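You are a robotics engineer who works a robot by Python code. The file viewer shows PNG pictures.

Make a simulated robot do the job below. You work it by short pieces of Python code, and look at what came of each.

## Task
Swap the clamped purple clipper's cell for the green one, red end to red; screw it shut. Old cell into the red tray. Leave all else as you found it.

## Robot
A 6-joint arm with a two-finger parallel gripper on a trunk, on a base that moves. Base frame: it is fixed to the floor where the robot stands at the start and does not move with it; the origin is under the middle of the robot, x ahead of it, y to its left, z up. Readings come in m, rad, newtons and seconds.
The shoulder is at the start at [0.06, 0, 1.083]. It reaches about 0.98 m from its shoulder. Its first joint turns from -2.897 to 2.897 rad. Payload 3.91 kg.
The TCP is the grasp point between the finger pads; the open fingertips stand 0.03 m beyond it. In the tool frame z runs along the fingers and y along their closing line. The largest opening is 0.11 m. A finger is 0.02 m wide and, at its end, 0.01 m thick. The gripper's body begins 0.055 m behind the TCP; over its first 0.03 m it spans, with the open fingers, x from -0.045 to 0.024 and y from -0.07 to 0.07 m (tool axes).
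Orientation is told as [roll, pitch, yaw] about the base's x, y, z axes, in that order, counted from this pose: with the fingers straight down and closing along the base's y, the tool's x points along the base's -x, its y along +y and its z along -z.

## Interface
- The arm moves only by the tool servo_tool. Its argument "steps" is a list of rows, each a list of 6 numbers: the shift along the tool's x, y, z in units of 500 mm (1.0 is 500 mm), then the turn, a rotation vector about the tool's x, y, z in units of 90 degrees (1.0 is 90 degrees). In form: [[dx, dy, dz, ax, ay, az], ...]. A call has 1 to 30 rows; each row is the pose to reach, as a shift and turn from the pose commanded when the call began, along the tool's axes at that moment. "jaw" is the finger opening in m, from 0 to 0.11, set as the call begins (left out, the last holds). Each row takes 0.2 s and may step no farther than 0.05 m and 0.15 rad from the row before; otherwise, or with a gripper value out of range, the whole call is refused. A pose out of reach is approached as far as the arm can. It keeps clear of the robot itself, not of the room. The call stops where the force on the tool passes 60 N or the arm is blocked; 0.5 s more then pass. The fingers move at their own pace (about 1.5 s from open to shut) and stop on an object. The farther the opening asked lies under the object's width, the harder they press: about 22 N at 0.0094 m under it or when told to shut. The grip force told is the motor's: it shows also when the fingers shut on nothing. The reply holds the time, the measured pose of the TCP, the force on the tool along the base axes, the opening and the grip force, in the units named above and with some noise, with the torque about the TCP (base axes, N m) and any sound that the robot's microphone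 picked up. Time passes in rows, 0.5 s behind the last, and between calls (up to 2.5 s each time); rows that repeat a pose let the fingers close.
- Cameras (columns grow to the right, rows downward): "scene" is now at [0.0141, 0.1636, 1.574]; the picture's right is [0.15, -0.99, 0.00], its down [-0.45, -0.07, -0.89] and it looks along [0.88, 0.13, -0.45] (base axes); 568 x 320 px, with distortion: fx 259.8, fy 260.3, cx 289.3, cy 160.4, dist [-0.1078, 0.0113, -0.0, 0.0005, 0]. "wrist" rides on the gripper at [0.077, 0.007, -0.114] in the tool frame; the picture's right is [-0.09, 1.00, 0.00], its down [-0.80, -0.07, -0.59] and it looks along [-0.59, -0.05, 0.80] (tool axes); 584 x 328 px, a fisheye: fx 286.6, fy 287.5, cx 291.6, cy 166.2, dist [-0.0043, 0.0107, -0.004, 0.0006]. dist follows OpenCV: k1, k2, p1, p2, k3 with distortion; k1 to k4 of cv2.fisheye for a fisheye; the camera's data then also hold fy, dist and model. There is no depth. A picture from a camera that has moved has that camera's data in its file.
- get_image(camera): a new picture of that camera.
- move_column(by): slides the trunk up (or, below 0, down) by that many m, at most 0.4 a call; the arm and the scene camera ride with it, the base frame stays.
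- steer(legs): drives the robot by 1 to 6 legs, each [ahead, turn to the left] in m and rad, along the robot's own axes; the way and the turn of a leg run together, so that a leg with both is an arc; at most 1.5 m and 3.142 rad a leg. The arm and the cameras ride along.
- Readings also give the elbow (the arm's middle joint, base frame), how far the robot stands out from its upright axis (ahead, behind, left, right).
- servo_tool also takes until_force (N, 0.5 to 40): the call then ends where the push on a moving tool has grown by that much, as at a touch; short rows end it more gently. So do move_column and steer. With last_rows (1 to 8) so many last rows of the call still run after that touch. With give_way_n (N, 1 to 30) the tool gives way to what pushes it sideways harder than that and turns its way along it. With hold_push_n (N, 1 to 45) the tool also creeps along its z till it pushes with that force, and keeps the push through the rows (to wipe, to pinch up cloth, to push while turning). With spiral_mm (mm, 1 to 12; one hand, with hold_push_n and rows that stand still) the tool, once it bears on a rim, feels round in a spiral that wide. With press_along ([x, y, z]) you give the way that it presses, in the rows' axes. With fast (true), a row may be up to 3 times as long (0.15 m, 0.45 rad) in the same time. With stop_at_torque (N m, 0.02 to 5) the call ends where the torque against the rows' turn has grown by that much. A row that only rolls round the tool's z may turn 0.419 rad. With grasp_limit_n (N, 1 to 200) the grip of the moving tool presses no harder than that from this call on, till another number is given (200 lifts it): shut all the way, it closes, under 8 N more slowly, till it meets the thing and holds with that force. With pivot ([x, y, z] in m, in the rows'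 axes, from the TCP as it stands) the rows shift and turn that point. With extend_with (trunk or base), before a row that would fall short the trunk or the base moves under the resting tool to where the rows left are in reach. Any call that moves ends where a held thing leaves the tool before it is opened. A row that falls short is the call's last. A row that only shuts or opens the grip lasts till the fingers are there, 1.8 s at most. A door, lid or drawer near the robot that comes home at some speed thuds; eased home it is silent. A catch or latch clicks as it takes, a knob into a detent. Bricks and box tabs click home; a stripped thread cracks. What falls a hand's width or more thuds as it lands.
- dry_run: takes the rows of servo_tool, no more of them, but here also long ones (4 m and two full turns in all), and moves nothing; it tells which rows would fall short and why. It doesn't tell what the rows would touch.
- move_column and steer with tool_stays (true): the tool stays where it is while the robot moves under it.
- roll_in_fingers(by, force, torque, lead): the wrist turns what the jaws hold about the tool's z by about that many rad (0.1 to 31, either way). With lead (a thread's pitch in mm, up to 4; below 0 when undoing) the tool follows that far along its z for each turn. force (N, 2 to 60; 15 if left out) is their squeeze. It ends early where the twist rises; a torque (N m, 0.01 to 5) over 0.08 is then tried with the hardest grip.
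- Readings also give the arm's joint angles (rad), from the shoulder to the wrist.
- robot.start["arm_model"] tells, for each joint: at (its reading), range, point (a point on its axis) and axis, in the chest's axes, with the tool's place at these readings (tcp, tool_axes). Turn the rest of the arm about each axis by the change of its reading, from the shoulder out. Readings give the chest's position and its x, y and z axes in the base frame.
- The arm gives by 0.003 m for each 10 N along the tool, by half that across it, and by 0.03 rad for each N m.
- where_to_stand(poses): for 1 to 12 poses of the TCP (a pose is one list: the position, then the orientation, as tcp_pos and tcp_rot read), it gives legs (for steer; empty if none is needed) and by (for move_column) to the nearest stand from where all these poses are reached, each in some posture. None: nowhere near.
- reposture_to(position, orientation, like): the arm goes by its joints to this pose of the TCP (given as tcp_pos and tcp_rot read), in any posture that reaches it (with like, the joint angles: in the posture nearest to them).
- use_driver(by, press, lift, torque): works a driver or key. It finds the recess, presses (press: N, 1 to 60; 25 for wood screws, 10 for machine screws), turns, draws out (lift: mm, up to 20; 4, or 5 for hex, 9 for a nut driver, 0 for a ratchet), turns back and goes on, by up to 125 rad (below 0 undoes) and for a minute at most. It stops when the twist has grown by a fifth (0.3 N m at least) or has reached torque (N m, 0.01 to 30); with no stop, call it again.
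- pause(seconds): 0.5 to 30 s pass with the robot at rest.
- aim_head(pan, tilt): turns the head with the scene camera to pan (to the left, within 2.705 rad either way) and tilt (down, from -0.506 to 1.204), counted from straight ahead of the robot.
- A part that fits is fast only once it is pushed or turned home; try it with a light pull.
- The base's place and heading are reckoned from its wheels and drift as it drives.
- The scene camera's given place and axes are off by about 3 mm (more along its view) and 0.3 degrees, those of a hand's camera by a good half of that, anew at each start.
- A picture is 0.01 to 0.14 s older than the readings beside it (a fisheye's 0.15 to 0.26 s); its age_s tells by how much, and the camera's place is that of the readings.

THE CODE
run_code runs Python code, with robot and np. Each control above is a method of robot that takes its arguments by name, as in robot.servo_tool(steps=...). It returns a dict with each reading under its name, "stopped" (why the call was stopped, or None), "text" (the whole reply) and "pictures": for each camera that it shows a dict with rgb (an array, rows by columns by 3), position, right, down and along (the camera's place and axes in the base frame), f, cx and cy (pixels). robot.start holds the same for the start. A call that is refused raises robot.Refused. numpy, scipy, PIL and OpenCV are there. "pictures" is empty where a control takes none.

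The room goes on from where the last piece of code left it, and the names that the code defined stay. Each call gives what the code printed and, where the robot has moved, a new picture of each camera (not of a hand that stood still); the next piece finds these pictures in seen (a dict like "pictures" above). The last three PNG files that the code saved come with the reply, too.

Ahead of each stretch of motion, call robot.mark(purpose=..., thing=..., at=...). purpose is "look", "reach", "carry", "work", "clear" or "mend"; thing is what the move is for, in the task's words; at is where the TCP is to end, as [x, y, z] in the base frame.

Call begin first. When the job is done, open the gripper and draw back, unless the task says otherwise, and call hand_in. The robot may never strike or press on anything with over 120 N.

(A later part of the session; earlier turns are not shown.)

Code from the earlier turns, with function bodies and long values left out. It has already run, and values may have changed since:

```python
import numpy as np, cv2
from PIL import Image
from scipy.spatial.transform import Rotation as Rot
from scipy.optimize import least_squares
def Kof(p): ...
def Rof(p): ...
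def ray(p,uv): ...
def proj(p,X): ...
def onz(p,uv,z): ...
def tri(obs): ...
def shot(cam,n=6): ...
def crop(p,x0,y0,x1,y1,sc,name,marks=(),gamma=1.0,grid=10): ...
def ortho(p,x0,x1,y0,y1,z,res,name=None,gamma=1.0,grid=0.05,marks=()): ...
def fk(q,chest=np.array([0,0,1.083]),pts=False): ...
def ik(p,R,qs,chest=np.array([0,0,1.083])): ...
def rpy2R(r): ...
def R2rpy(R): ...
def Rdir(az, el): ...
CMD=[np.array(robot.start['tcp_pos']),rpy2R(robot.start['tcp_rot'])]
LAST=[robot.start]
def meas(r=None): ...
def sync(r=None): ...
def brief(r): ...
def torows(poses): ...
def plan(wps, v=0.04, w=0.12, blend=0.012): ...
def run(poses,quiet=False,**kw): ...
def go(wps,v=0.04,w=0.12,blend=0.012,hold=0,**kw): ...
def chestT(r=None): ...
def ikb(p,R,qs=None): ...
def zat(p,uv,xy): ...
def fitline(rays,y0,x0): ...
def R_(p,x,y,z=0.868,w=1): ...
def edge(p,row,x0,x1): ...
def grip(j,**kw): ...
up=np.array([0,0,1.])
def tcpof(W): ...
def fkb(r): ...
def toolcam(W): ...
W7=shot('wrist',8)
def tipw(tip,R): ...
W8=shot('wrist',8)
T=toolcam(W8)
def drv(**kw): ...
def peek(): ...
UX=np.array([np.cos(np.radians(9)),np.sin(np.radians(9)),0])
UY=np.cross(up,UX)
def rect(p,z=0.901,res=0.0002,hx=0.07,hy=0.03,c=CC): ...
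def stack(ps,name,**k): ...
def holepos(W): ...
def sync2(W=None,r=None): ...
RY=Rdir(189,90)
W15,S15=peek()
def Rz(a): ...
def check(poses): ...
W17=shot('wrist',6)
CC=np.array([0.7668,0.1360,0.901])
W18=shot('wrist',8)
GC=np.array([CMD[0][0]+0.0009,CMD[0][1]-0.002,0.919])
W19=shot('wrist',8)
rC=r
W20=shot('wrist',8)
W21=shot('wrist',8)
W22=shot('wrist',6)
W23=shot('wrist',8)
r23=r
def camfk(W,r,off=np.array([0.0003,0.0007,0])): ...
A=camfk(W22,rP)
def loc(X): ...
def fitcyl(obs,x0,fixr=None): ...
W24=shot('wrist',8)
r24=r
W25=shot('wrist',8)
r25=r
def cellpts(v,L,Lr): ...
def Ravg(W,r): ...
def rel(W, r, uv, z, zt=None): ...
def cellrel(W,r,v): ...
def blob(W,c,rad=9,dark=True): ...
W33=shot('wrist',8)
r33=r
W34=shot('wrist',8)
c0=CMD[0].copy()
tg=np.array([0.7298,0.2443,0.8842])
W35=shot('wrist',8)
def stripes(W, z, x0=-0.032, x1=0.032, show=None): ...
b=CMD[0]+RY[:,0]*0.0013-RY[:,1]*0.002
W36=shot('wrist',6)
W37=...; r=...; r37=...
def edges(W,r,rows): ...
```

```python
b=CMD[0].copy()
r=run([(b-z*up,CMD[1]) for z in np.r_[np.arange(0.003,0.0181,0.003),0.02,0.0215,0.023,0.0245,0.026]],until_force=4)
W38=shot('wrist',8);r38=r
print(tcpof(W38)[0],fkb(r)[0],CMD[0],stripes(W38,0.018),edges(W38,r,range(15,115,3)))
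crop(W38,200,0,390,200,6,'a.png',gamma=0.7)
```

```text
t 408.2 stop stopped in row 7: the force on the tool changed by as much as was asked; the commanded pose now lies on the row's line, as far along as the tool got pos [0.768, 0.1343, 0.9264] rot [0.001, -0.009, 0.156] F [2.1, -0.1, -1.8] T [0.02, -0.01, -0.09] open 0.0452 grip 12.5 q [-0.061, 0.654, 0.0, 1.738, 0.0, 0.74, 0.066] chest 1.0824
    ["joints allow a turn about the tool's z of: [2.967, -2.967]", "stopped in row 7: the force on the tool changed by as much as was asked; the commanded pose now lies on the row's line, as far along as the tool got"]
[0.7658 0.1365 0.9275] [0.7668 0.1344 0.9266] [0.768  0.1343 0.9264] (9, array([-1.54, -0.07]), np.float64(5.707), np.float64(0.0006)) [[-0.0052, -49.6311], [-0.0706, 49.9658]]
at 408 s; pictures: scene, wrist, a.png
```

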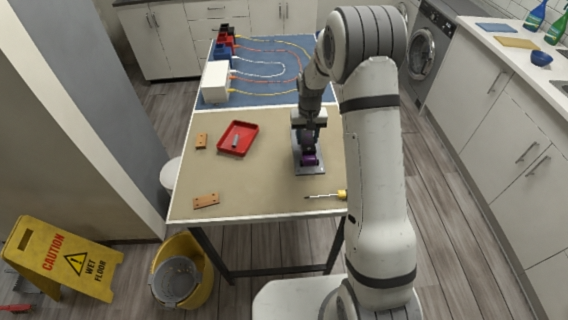

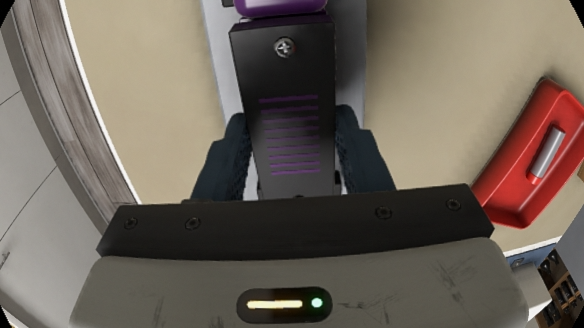

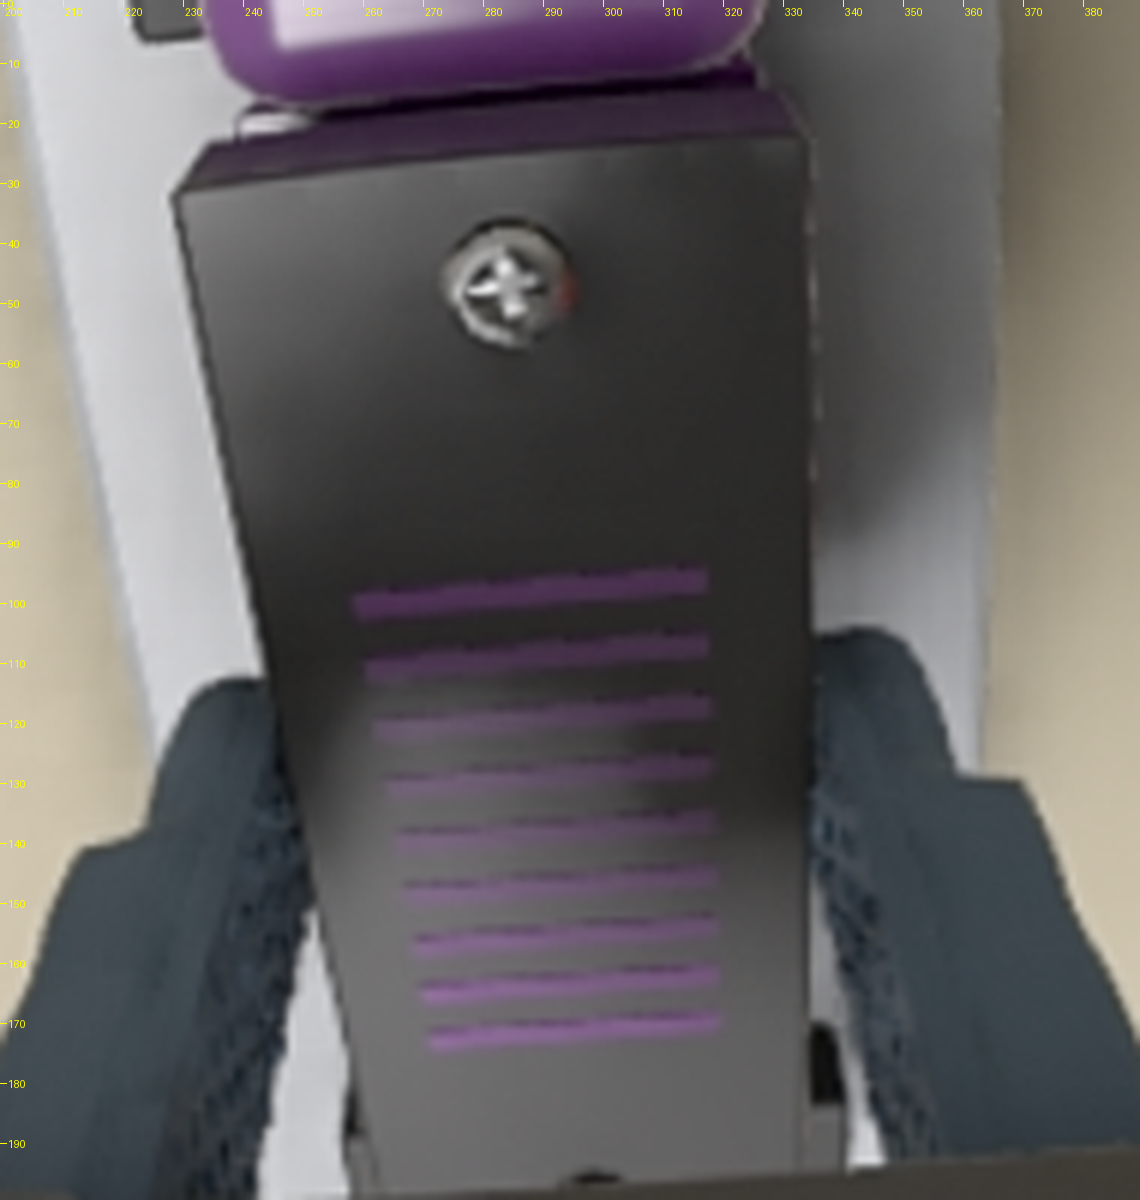

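```python
ref=np.array([(231.3,27.7),(331.5,17.8),(258.6,96.6),(317,92.3),(265,138.6),(318.5,135),(270.4,174.7),(319.3,171.2)])
now=np.array([(228.2,31.7),(334.3,22.2),(258.2,100.4),(317.2,96),(265.3,139.8),(318.5,136.4),(270.8,173.4),(319.3,169.8)])
def ontool(uv,z):
    o,d=ray(T,uv);return o+d*(z-o[2])/d[2]
MP=np.array([ontool(u,0.018) for u in ref]);print(MP*1000)
c0=np.array([0,0,0.018])
def cpose(now):
    s=least_squares(lambda v:(proj(T,Rot.from_rotvec(v[3:]).apply(MP-c0)+c0+v[:3])-now).ravel(),np.zeros(6));return s.x,s.fun
v,e=cpose(now);print(v[:3]*1000,np.degrees(v[3:]),e.round(2))
print('now',rel(W38,r38,(239.5,18.7),0.886),rel(W38,r38,(326,10.5),0.886),rel(W38,r38,(245.7,7.8),0.899),rel(W38,r38,(222.7,6.6),0.885))
print('ref',rel(W19,rC,(244.5,9.8),0.899),rel(W19,rC,(221.3,8.6),0.885))
R=Ravg(W38,r38);R19=Ravg(W19,rC);print(R2rpy(R),R2rpy(R19))
for x in(0.0602,0.038,0,-0.038,-0.061):
    P=np.array([x,0,0.033]);Q=R@(Rot.from_rotvec(v[3:]).apply(P-c0)+c0+v[:3]);Q0=R19@P
    print(x,'u %.1f v %.1f z %.1f'%(Q@UX*1e3,Q@UY*1e3,(Q[2]+0.9268)*1e3),' seated u %.1f v %.1f z %.1f'%(Q0@UX*1e3,Q0@UY*1e3,(Q0[2]+0.9192)*1e3))
S38=shot('scene',6);crop(S38,280,115,335,175,14,'a.png',gamma=0.6)
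crop(W38,215,0,345,60,10,'b.png',gamma=0.55,grid=5)
crop(W24,215,0,345,80,10,'c.png',gamma=0.5,grid=5)
```

```text
[[ 59.7914 -22.1584  18.    ]
 [ 59.9584  23.2057  18.    ]
 [ 23.8193 -14.2693  18.    ]
 [ 23.5401  14.6783  18.    ]
 [ -0.6732 -14.3487  18.    ]
 [ -0.9302  14.4047  18.    ]
 [-25.3368 -14.6421  18.    ]
 [-25.2436  14.0467  18.    ]]
[-0.4382  0.0224 -0.9239] [-0.3038  6.2225  0.059 ] [ 0.25  0.29 -0.29 -0.41 -0.08 -0.06  0.51  0.15 -0.27  0.2   0.2   0.18
 -0.14 -0.35 -0.2  -0.01]
now [-60.8467 -21.7644] [-60.7846  23.4234] [-67.2527 -15.618 ] [-68.821  -29.8925]
ref [-67.026  -15.4616] [-68.4927 -29.5253]
[ 0.0013 -0.0091  0.1551] [-0.0041 -0.0017  0.1572]
0.0602 u -60.8 v 0.3 z 900.8  seated u -60.1 v -0.1 z 886.1
0.038 u -38.7 v 0.2 z 898.6  seated u -37.9 v -0.1 z 886.1
0 u -0.9 v 0.1 z 894.8  seated u 0.1 v -0.1 z 886.2
-0.038 u 36.9 v 0.0 z 891.0  seated u 38.1 v -0.1 z 886.3
-0.061 u 59.8 v -0.0 z 888.7  seated u 61.1 v -0.1 z 886.3
at 408 s; pictures: a.png, b.png, c.png
```

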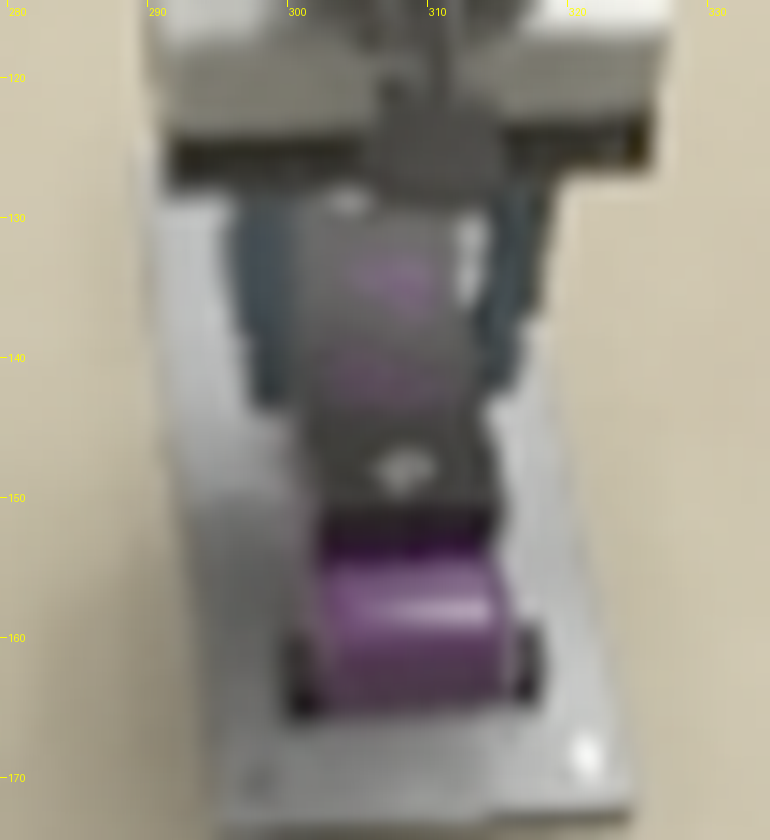

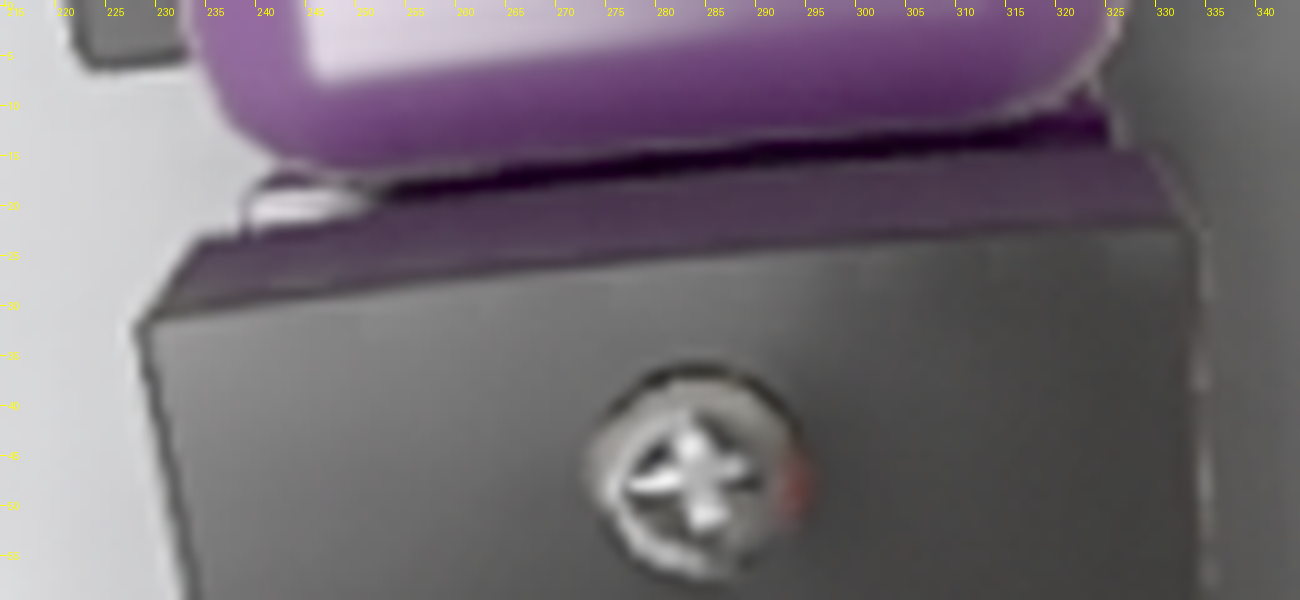

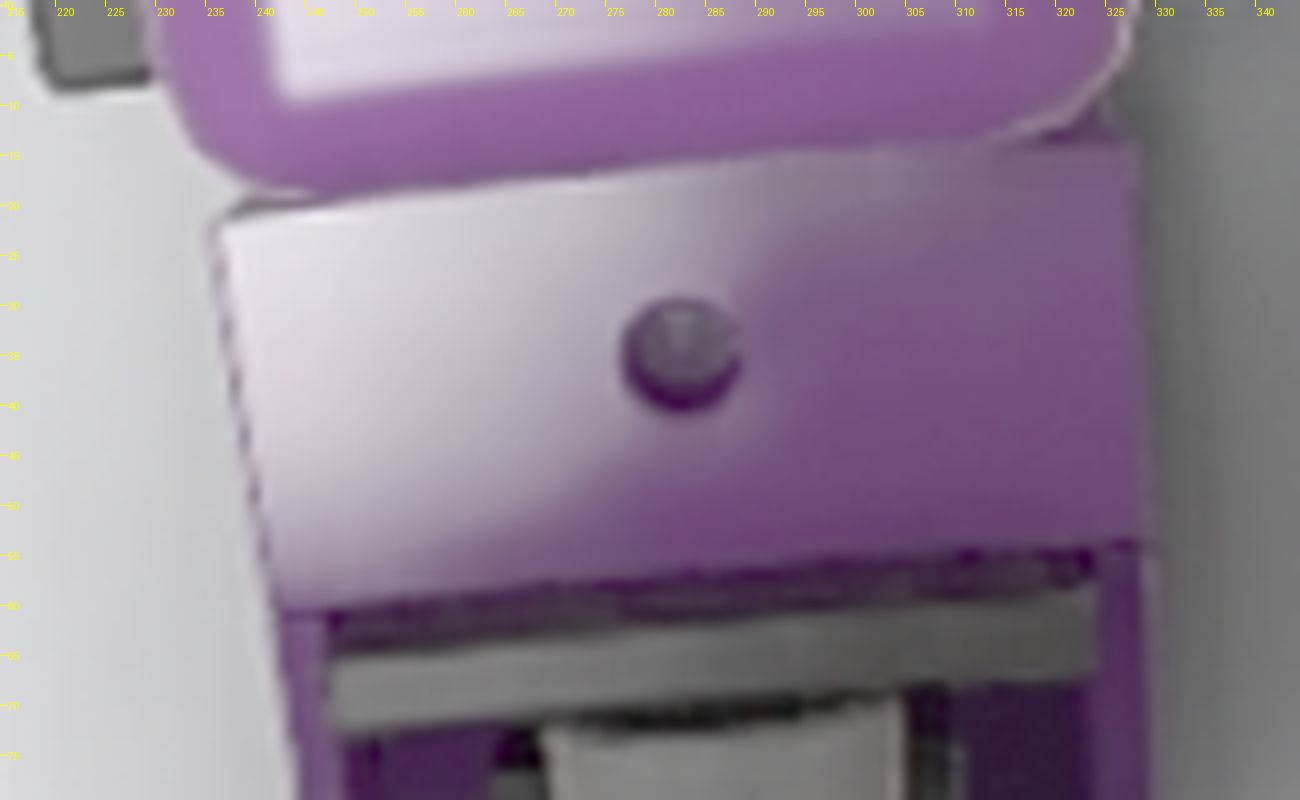

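```python
def Pw(u,v,z): 
    X=np.array([0.7666,0.1368,0])+UX*u/1e3+UY*v/1e3;X[2]=z/1e3;return X
crop(W7,390,10,570,90,7,'a.png',gamma=0.6,marks=[proj(W7,Pw(u,v,z)) for u in(-60.5,60.5) for v in(-23,) for z in(901,886)]+[proj(W7,Pw(-60.5,23,901))])
ims=[(255*(rect(p,z=z,res=0.00015,hx=0.095,hy=0.03)/255)**0.6).astype(np.uint8) for p,z in((W23,0.899),(W15,0.899),(W8,0.899))]
Image.fromarray(np.vstack(ims)).save('b.png')
crop(W22,10,35,140,140,9,'c.png',gamma=0.6,marks=[proj(A,Pw(u,v,z)-np.array([0.7666,0.1368,0])+np.array([CC[0],CC[1],0])) for u in(-61,) for v in(-23,23) for z in(901,898,895,886)])
```

```text
at 408 s; pictures: a.png, b.png, c.png
```

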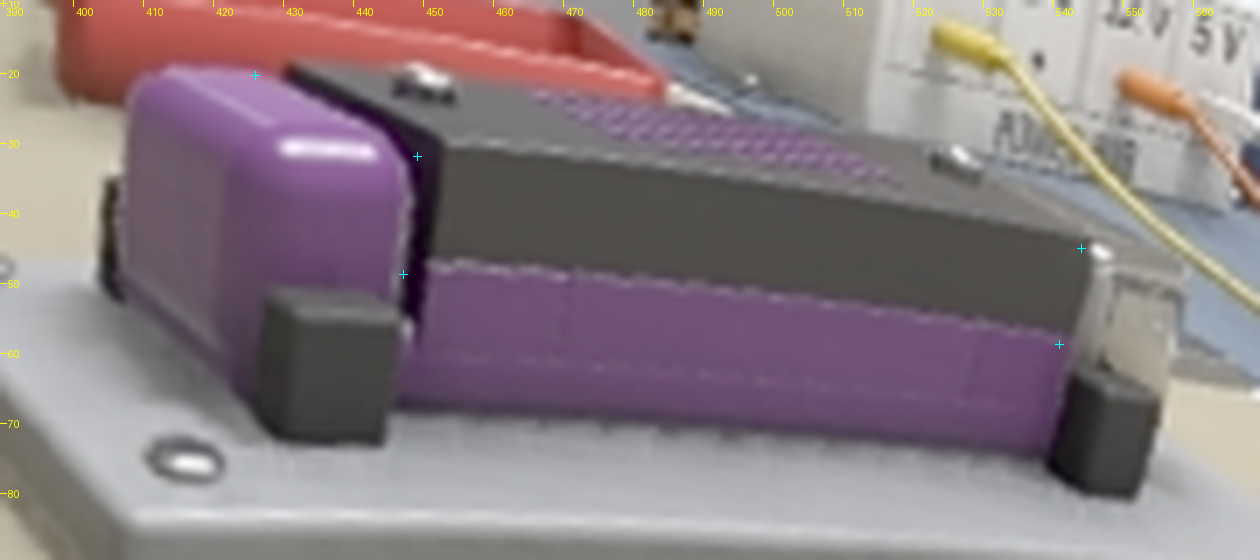

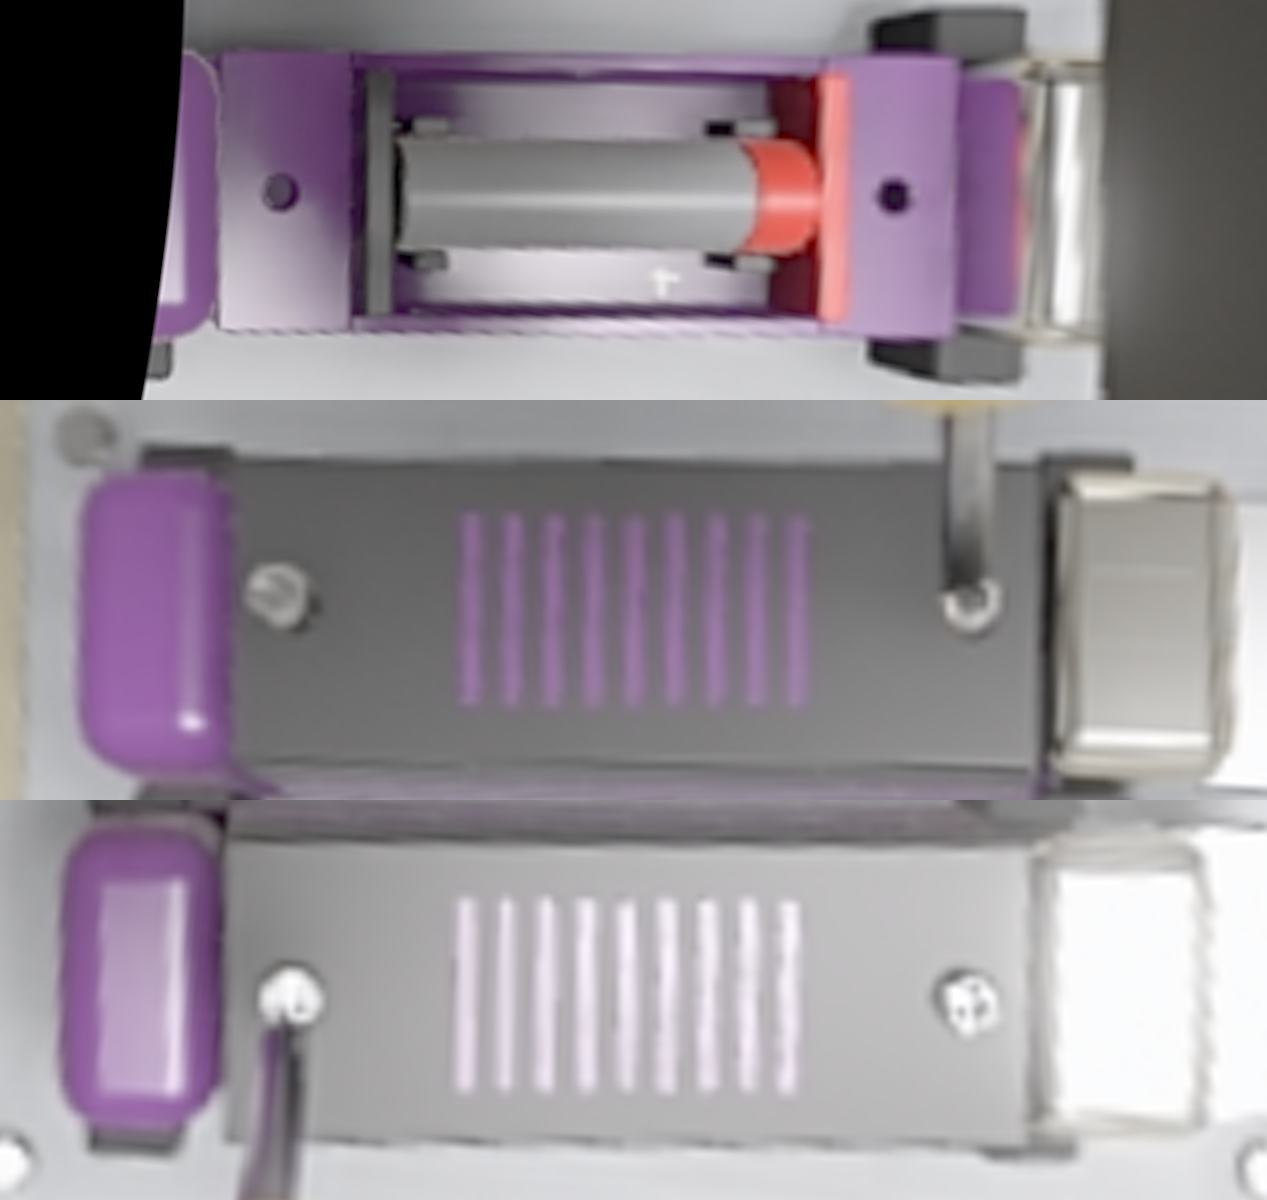

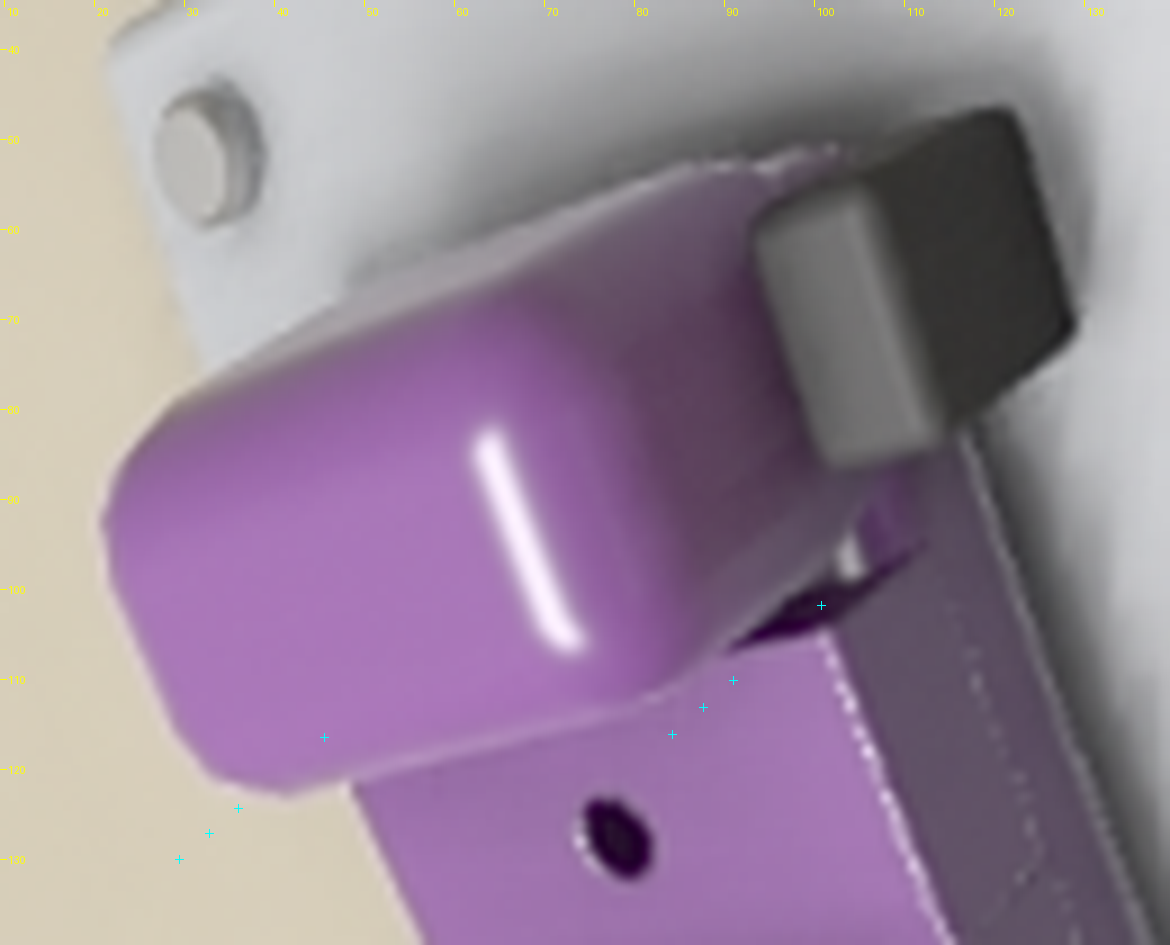

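```python
print('tail face',rel(W38,r38,(282,14.4),0.8957),'cover edge',rel(W38,r38,(282,17.6),0.9008))
print('W24 tail face',rel(W24,r24,(282,15.8),0.8957),'body corner',rel(W24,r24,(236.5,21.5),0.886),rel(W24,r24,(328,13.8),0.886),'hole',rel(W24,r24,(282.5,34.9),0.886),'far hole',rel(W24,r24,(296.8,187.8),0.886))
print('W23 far end',rel(W23,r23,(296,174.7),0.886),'holes',rel(W23,r23,(295.5,164),0.886),rel(W23,r23,(283.1,28.1),0.886),'red outer',rel(W23,r23,(294,155.8),0.893),'grey outer',rel(W23,r23,(285,50.8),0.893))
r=robot.pause(seconds=1.0);LAST[0]=r;brief(r);print(fkb(r)[0])
```

```text
tail face [-61.4747   0.9839] cover edge [-60.4946   1.041 ]
W24 tail face [-62.0221   1.0588] body corner [-60.9039 -22.2298] [-60.4047  23.1967] hole [-51.0965  -0.1193] far hole [48.3161 -0.8423]
W23 far end [59.3615 -1.7477] holes [49.1903 -1.3267] [-50.2045  -0.589 ] red outer [36.909  -1.4811] grey outer [-37.5443  -0.5128]
t 409.2 stop None pos [0.768, 0.1344, 0.9264] rot [0.001, -0.009, 0.156] F [3.0, -0.5, -1.2] T [-0.02, -0.06, -0.07] open 0.0457 grip 13.2 q [-0.061, 0.654, 0.0, 1.737, 0.0, 0.74, 0.066] chest 1.0824
    ['mean force: [2.72, 0.22, -1.92]']
[0.7673 0.1346 0.9269]
at 409 s; pictures: scene, wrist
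```

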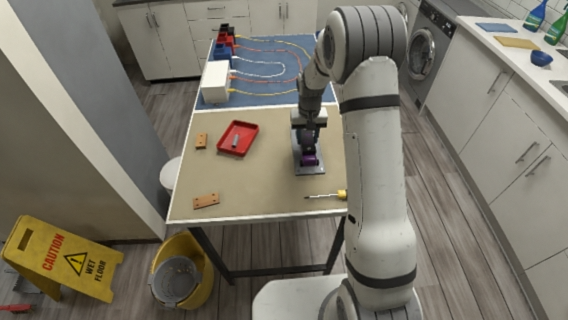

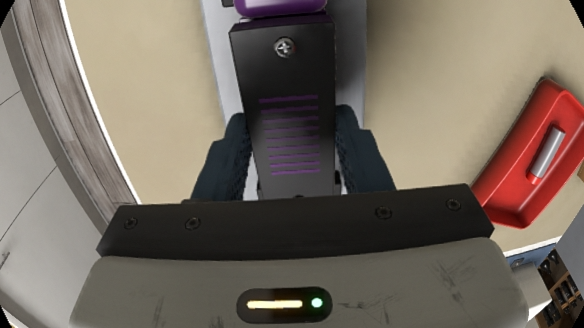

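```python
print(sync2(W38))
p0,R0_=CMD[0].copy(),CMD[1].copy()
piv=p0+UX*0.059;piv[2]=0.8887
def swing(a,dz,du=0):
    Q=Rot.from_rotvec(-UY*np.radians(a)).as_matrix();return (piv+Q@(p0-piv)-dz*up+UX*du,Q@R0_)
ps=[swing(a,dz) for a,dz in[(0.2,0.001),(0.5,0.002),(1,0.0027),(1.8,0.003),(2.7,0.003),(3.7,0.003),(4.7,0.003),(5.7,0.003),(5.7,0.004),(5.7,0.005)]]
robot.mark(purpose='mend',thing='clipper cover',at=list(ps[-3][0]))
r=run(ps,until_force=7)
W39=shot('wrist',8);r39=r
print(tcpof(W39)[0],fkb(r)[0],CMD[0],stripes(W39,0.018))
crop(W39,200,0,390,200,6,'a.png',gamma=0.7,marks=now)
```

```text
(array([0.7672, 0.1354, 0.9269]), array([ 0.0012, -0.0096,  0.155 ]))
t 411.5 stop None pos [0.7643, 0.1331, 0.9195] rot [0.002, -0.104, 0.156] F [2.7, 0.8, 0.7] T [-0.03, 0.06, 0.0] open 0.0456 grip 12.6 q [-0.063, 0.63, 0.0, 1.822, -0.009, 0.586, 0.075] chest 1.0825
    ["joints allow a turn about the tool's z of: [2.793, -2.967]"]
[0.764  0.135  0.9177] [0.7634 0.1338 0.9182] [0.7638 0.1348 0.9159] (8, array([-3.68,  0.72]), np.float64(6.203), np.float64(0.0853))
at 411 s; pictures: scene, wrist, a.png
```

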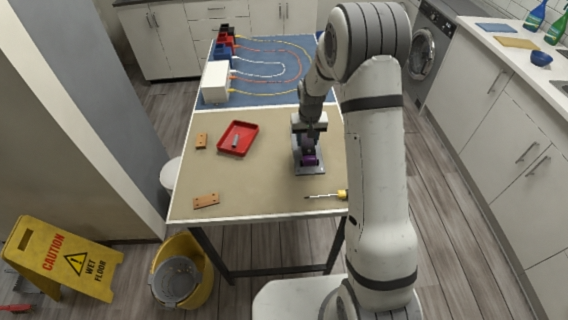

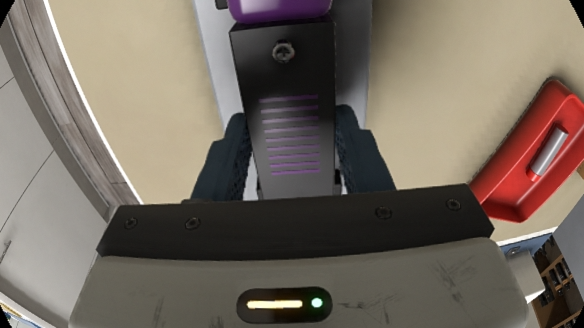

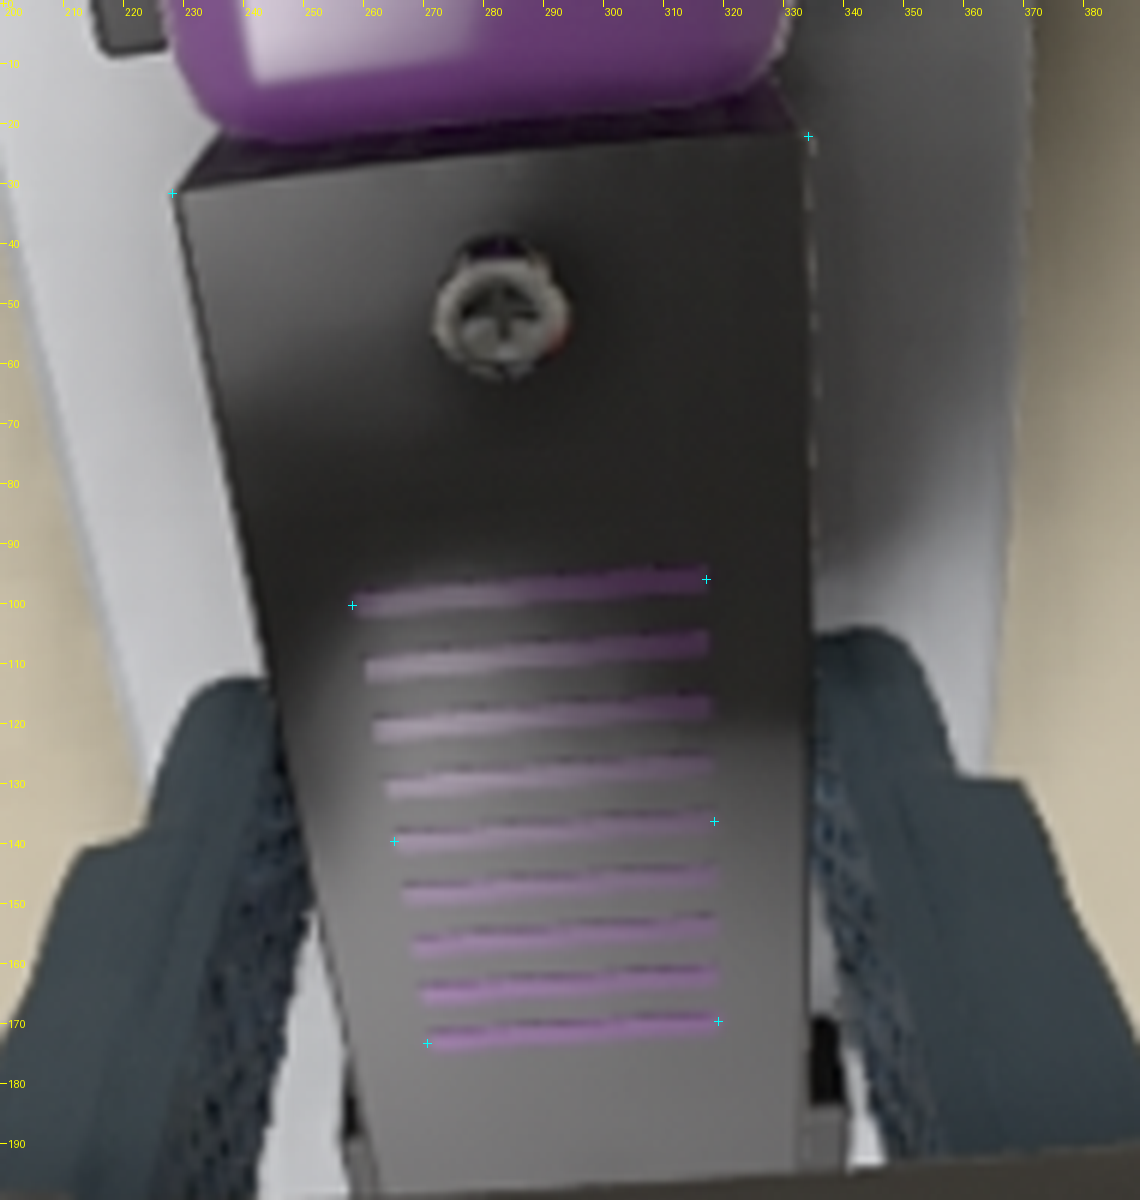

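```python
b=CMD[0].copy()
robot.mark(purpose='work',thing='clipper cover',at=list(b))
r=run([(b-0.001*up+UX*0.0003,CMD[1]),(b-0.002*up+UX*0.0005,CMD[1])])
print(fkb(r)[0])
robot.mark(purpose='clear',thing='clipper cover',at=[0.7662,0.136,0.957])
r=run([(b+0.001*up+UX*0.0005,CMD[1])]*3,jaw=0.062)
r=go([([0.7662,0.136,0.957],RY)],v=0.02)
W40=shot('wrist',8);S40=shot('scene',6);r40=r
print(tcpof(W40)[0],fkb(r)[0],CMD[0])
Image.fromarray(np.hstack([np.array(Image.fromarray((255*(W['rgb'][0:200,225:340]/255)**.7).astype(np.uint8)).resize((690,1200),Image.LANCZOS)) for W in(W18,W40)])).save('a.png')
```

```text
t 412.0 stop None pos [0.7635, 0.1351, 0.9185] rot [0.002, -0.104, 0.156] F [-0.7, -0.7, 6.5] T [-0.06, 0.07, -0.01] open 0.0456 grip 12.5 q [-0.065, 0.632, 0.0, 1.819, -0.01, 0.586, 0.079] chest 1.0826
    ["joints allow a turn about the tool's z of: [2.793, -2.967]"]
[0.7638 0.1348 0.9184]
t 412.7 stop None pos [0.7655, 0.1362, 0.9166] rot [0.002, -0.104, 0.156] F [0.6, 0.3, 0.3] T [0.0, -0.02, -0.01] open 0.0616 grip 0.0 q [-0.065, 0.634, 0.0, 1.82, -0.01, 0.583, 0.077] chest 1.0824
    ['mean force: [-0.27, 0.04, -0.13]', "joints allow a turn about the tool's z of: [2.793, -2.967]"]
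t 414.1 stop None pos [0.7665, 0.1365, 0.9579] rot [-0.001, 0.005, 0.156] F [0.1, 0.3, 0.3] T [0.0, 0.0, 0.0] open 0.0616 grip 0.1 q [-0.063, 0.609, 0.0, 1.716, 0.002, 0.82, 0.066] chest 1.0824
    ["joints allow a turn about the tool's z of: [2.967, -2.967]"]
[0.7652 0.1359 0.9572] [0.7658 0.1359 0.9581] [0.7662 0.136  0.957 ]
at 414 s; pictures: scene, wrist, a.png
```

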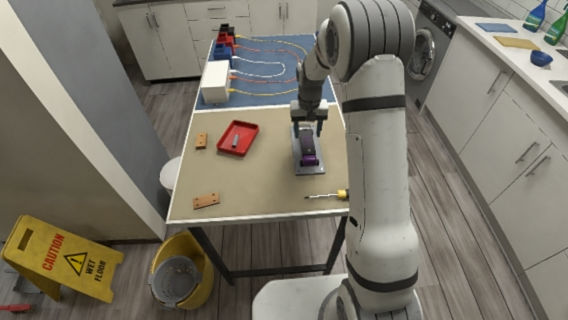

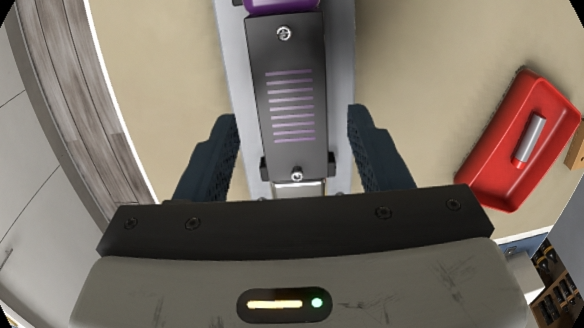

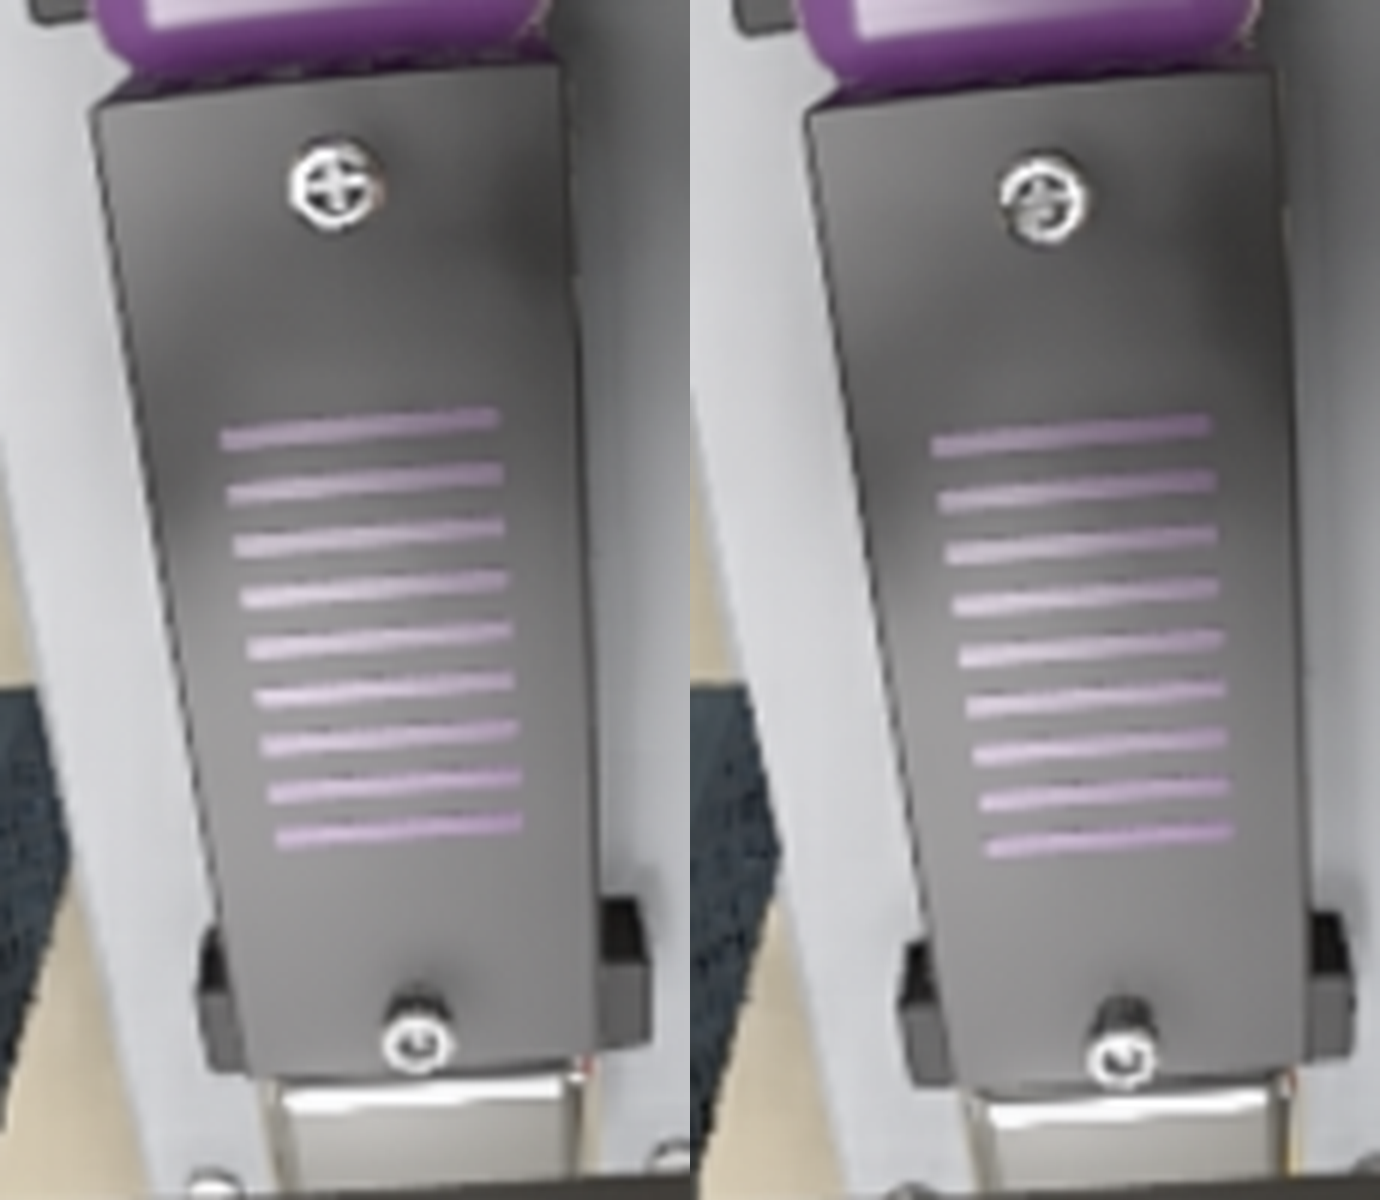

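```python
c0=CMD[0].copy();sync2(W40);CMD[0]=(CMD[0]+c0)/2
G4=np.array([0.5908,-0.0232,0.8665]);RG4=Rdir(98.4,2.8)
ps=plan([(CMD[0]+[-0.01,-0.005,0.02],Rdir(99,86)@Rz(-1.45)),([0.68,0.06,0.99],Rdir(99,55)@Rz(-0.7)),(G4+[0.003,0,0.055],Rdir(98.5,7)),(G4+0.02*up,RG4),(G4+0.001*up,RG4)],v=0.035,w=0.13,blend=0.008);check(ps)
robot.mark(purpose='reach',thing='screwdriver',at=list(G4))
r=run(ps,jaw=0.06)
W41=shot('wrist',8);r41=r
print(tcpof(W41)[0],fkb(r)[0],CMD[0],tcpof(W41)[1][:,2],holepos(W41),holepos(W17))
crop(W41,220,40,380,200,6,'a.png',marks=[proj(T,[0,0,t]) for t in(0,0.03,0.06,0.1,0.14,0.163)],grid=5)
```

```text
rows 20 min [-0.054   0.4751  0.      1.7247  0.031   0.8254  0.0747] max [0.7024 1.0795 0.     1.9893 0.8818 1.6244 0.1721] step [0.0515 0.0919 0.     0.0395 0.0956 0.0787 0.03  ]
t 418.5 stop None pos [0.5917, -0.0221, 0.8691] rot [-0.008, 1.525, -1.433] F [0.0, 0.2, -1.0] T [0.03, -0.01, -0.01] open 0.0616 grip 0.1 q [0.7, 1.077, 0.0, 1.916, 0.881, 1.62, 0.115] chest 1.0825
    ["joints allow a turn about the tool's z of: [2.793, -2.967]"]
[ 0.5906 -0.0215  0.87  ] [ 0.5908 -0.0225  0.8692] [ 0.5908 -0.0232  0.8675] [-0.1469  0.9882 -0.0439] 164.19691358024693 151.1306812378715
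at 419 s; pictures: scene, wrist, a.png
```

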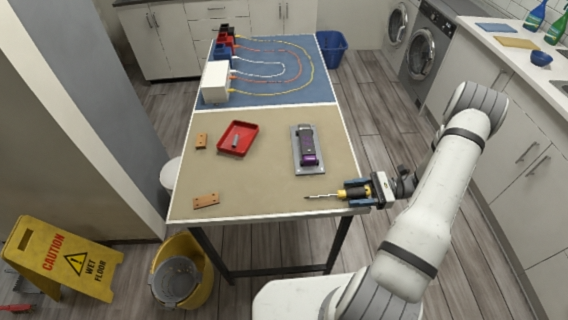

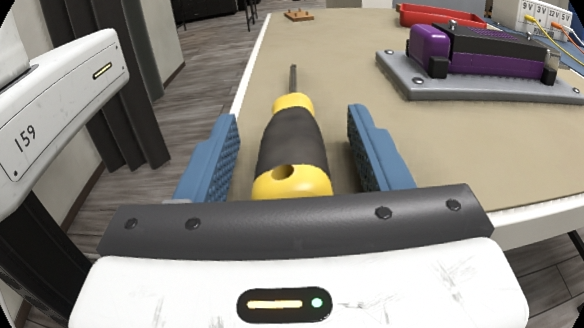

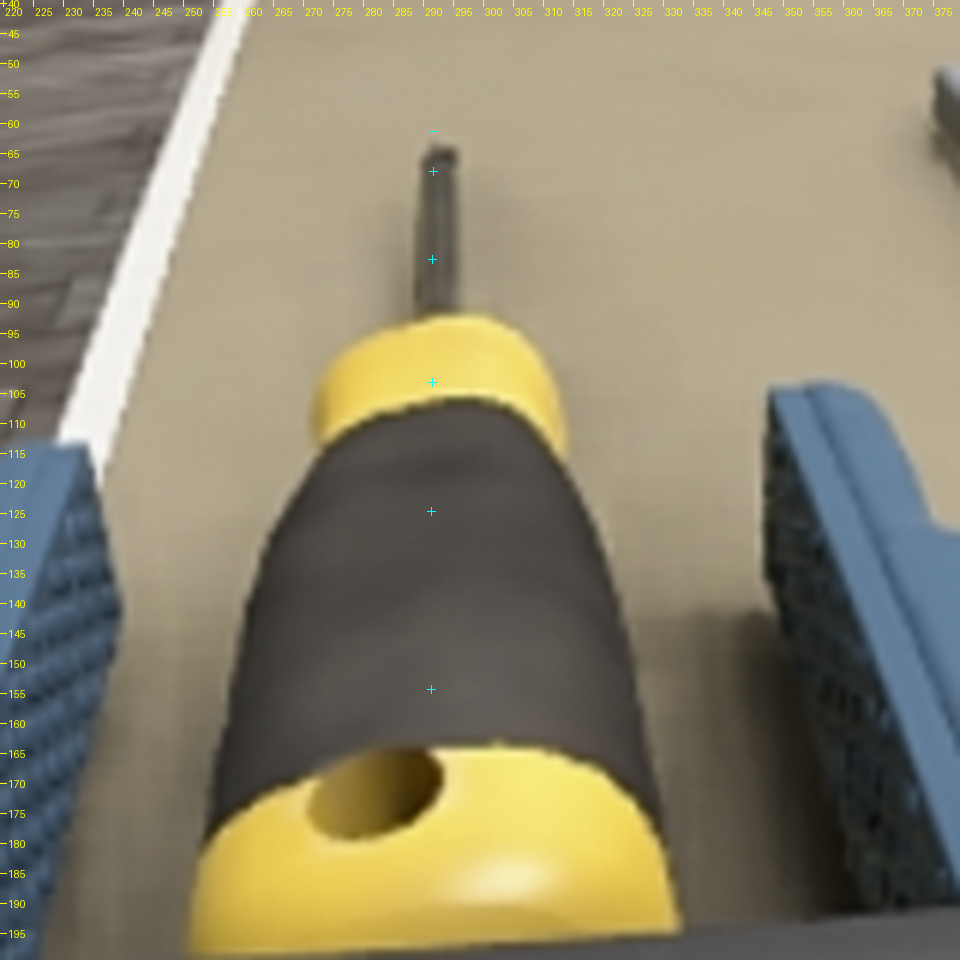

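```python
b=CMD[0]-0.0042*up-CMD[1][:,2]*0.0005
r=run([(CMD[0]*.4+b*.6,CMD[1]),(b,CMD[1])],jaw=0.045)
W42=shot('wrist',8)
print(tcpof(W42)[0],fkb(r)[0],CMD[0],tcpof(W42)[1][:,2],holepos(W42))
if abs(holepos(W42)-150.5)<3:
    r=grip(0.0,grasp_limit_n=200);W42=shot('wrist',8);print(holepos(W42))
crop(W42,220,40,380,200,6,'a.png',marks=[proj(T,[0,0,t]) for t in(0,0.03,0.06,0.1,0.14,0.163)],grid=5)
crop(W42,390,10,570,90,7,'b.png',gamma=0.6)
```

```text
t 419.3 stop None pos [0.5913, -0.0236, 0.8651] rot [-0.014, 1.524, -1.436] F [-0.1, 0.4, -0.1] T [-0.01, -0.02, 0.01] open 0.0475 grip 0.0 q [0.703, 1.086, 0.0, 1.911, 0.88, 1.618, 0.112] chest 1.0824
    ["joints allow a turn about the tool's z of: [2.793, -2.967]"]
[ 0.5906 -0.023   0.8653] [ 0.5903 -0.0237  0.8655] [ 0.5909 -0.0237  0.8633] [-0.147   0.988  -0.0464] 153.2232872407291
t 420.1 stop None pos [0.5915, -0.0237, 0.8649] rot [-0.012, 1.525, -1.433] F [-0.5, 0.3, 0.3] T [0.03, 0.0, -0.02] open 0.033 grip 21.6 q [0.703, 1.087, 0.0, 1.909, 0.88, 1.62, 0.112] chest 1.0825
    ['mean force: [0.06, 0.12, 0.2]', "joints allow a turn about the tool's z of: [2.793, -2.967]"]
150.2877692534671
at 420 s; pictures: scene, wrist, a.png, b.png
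```

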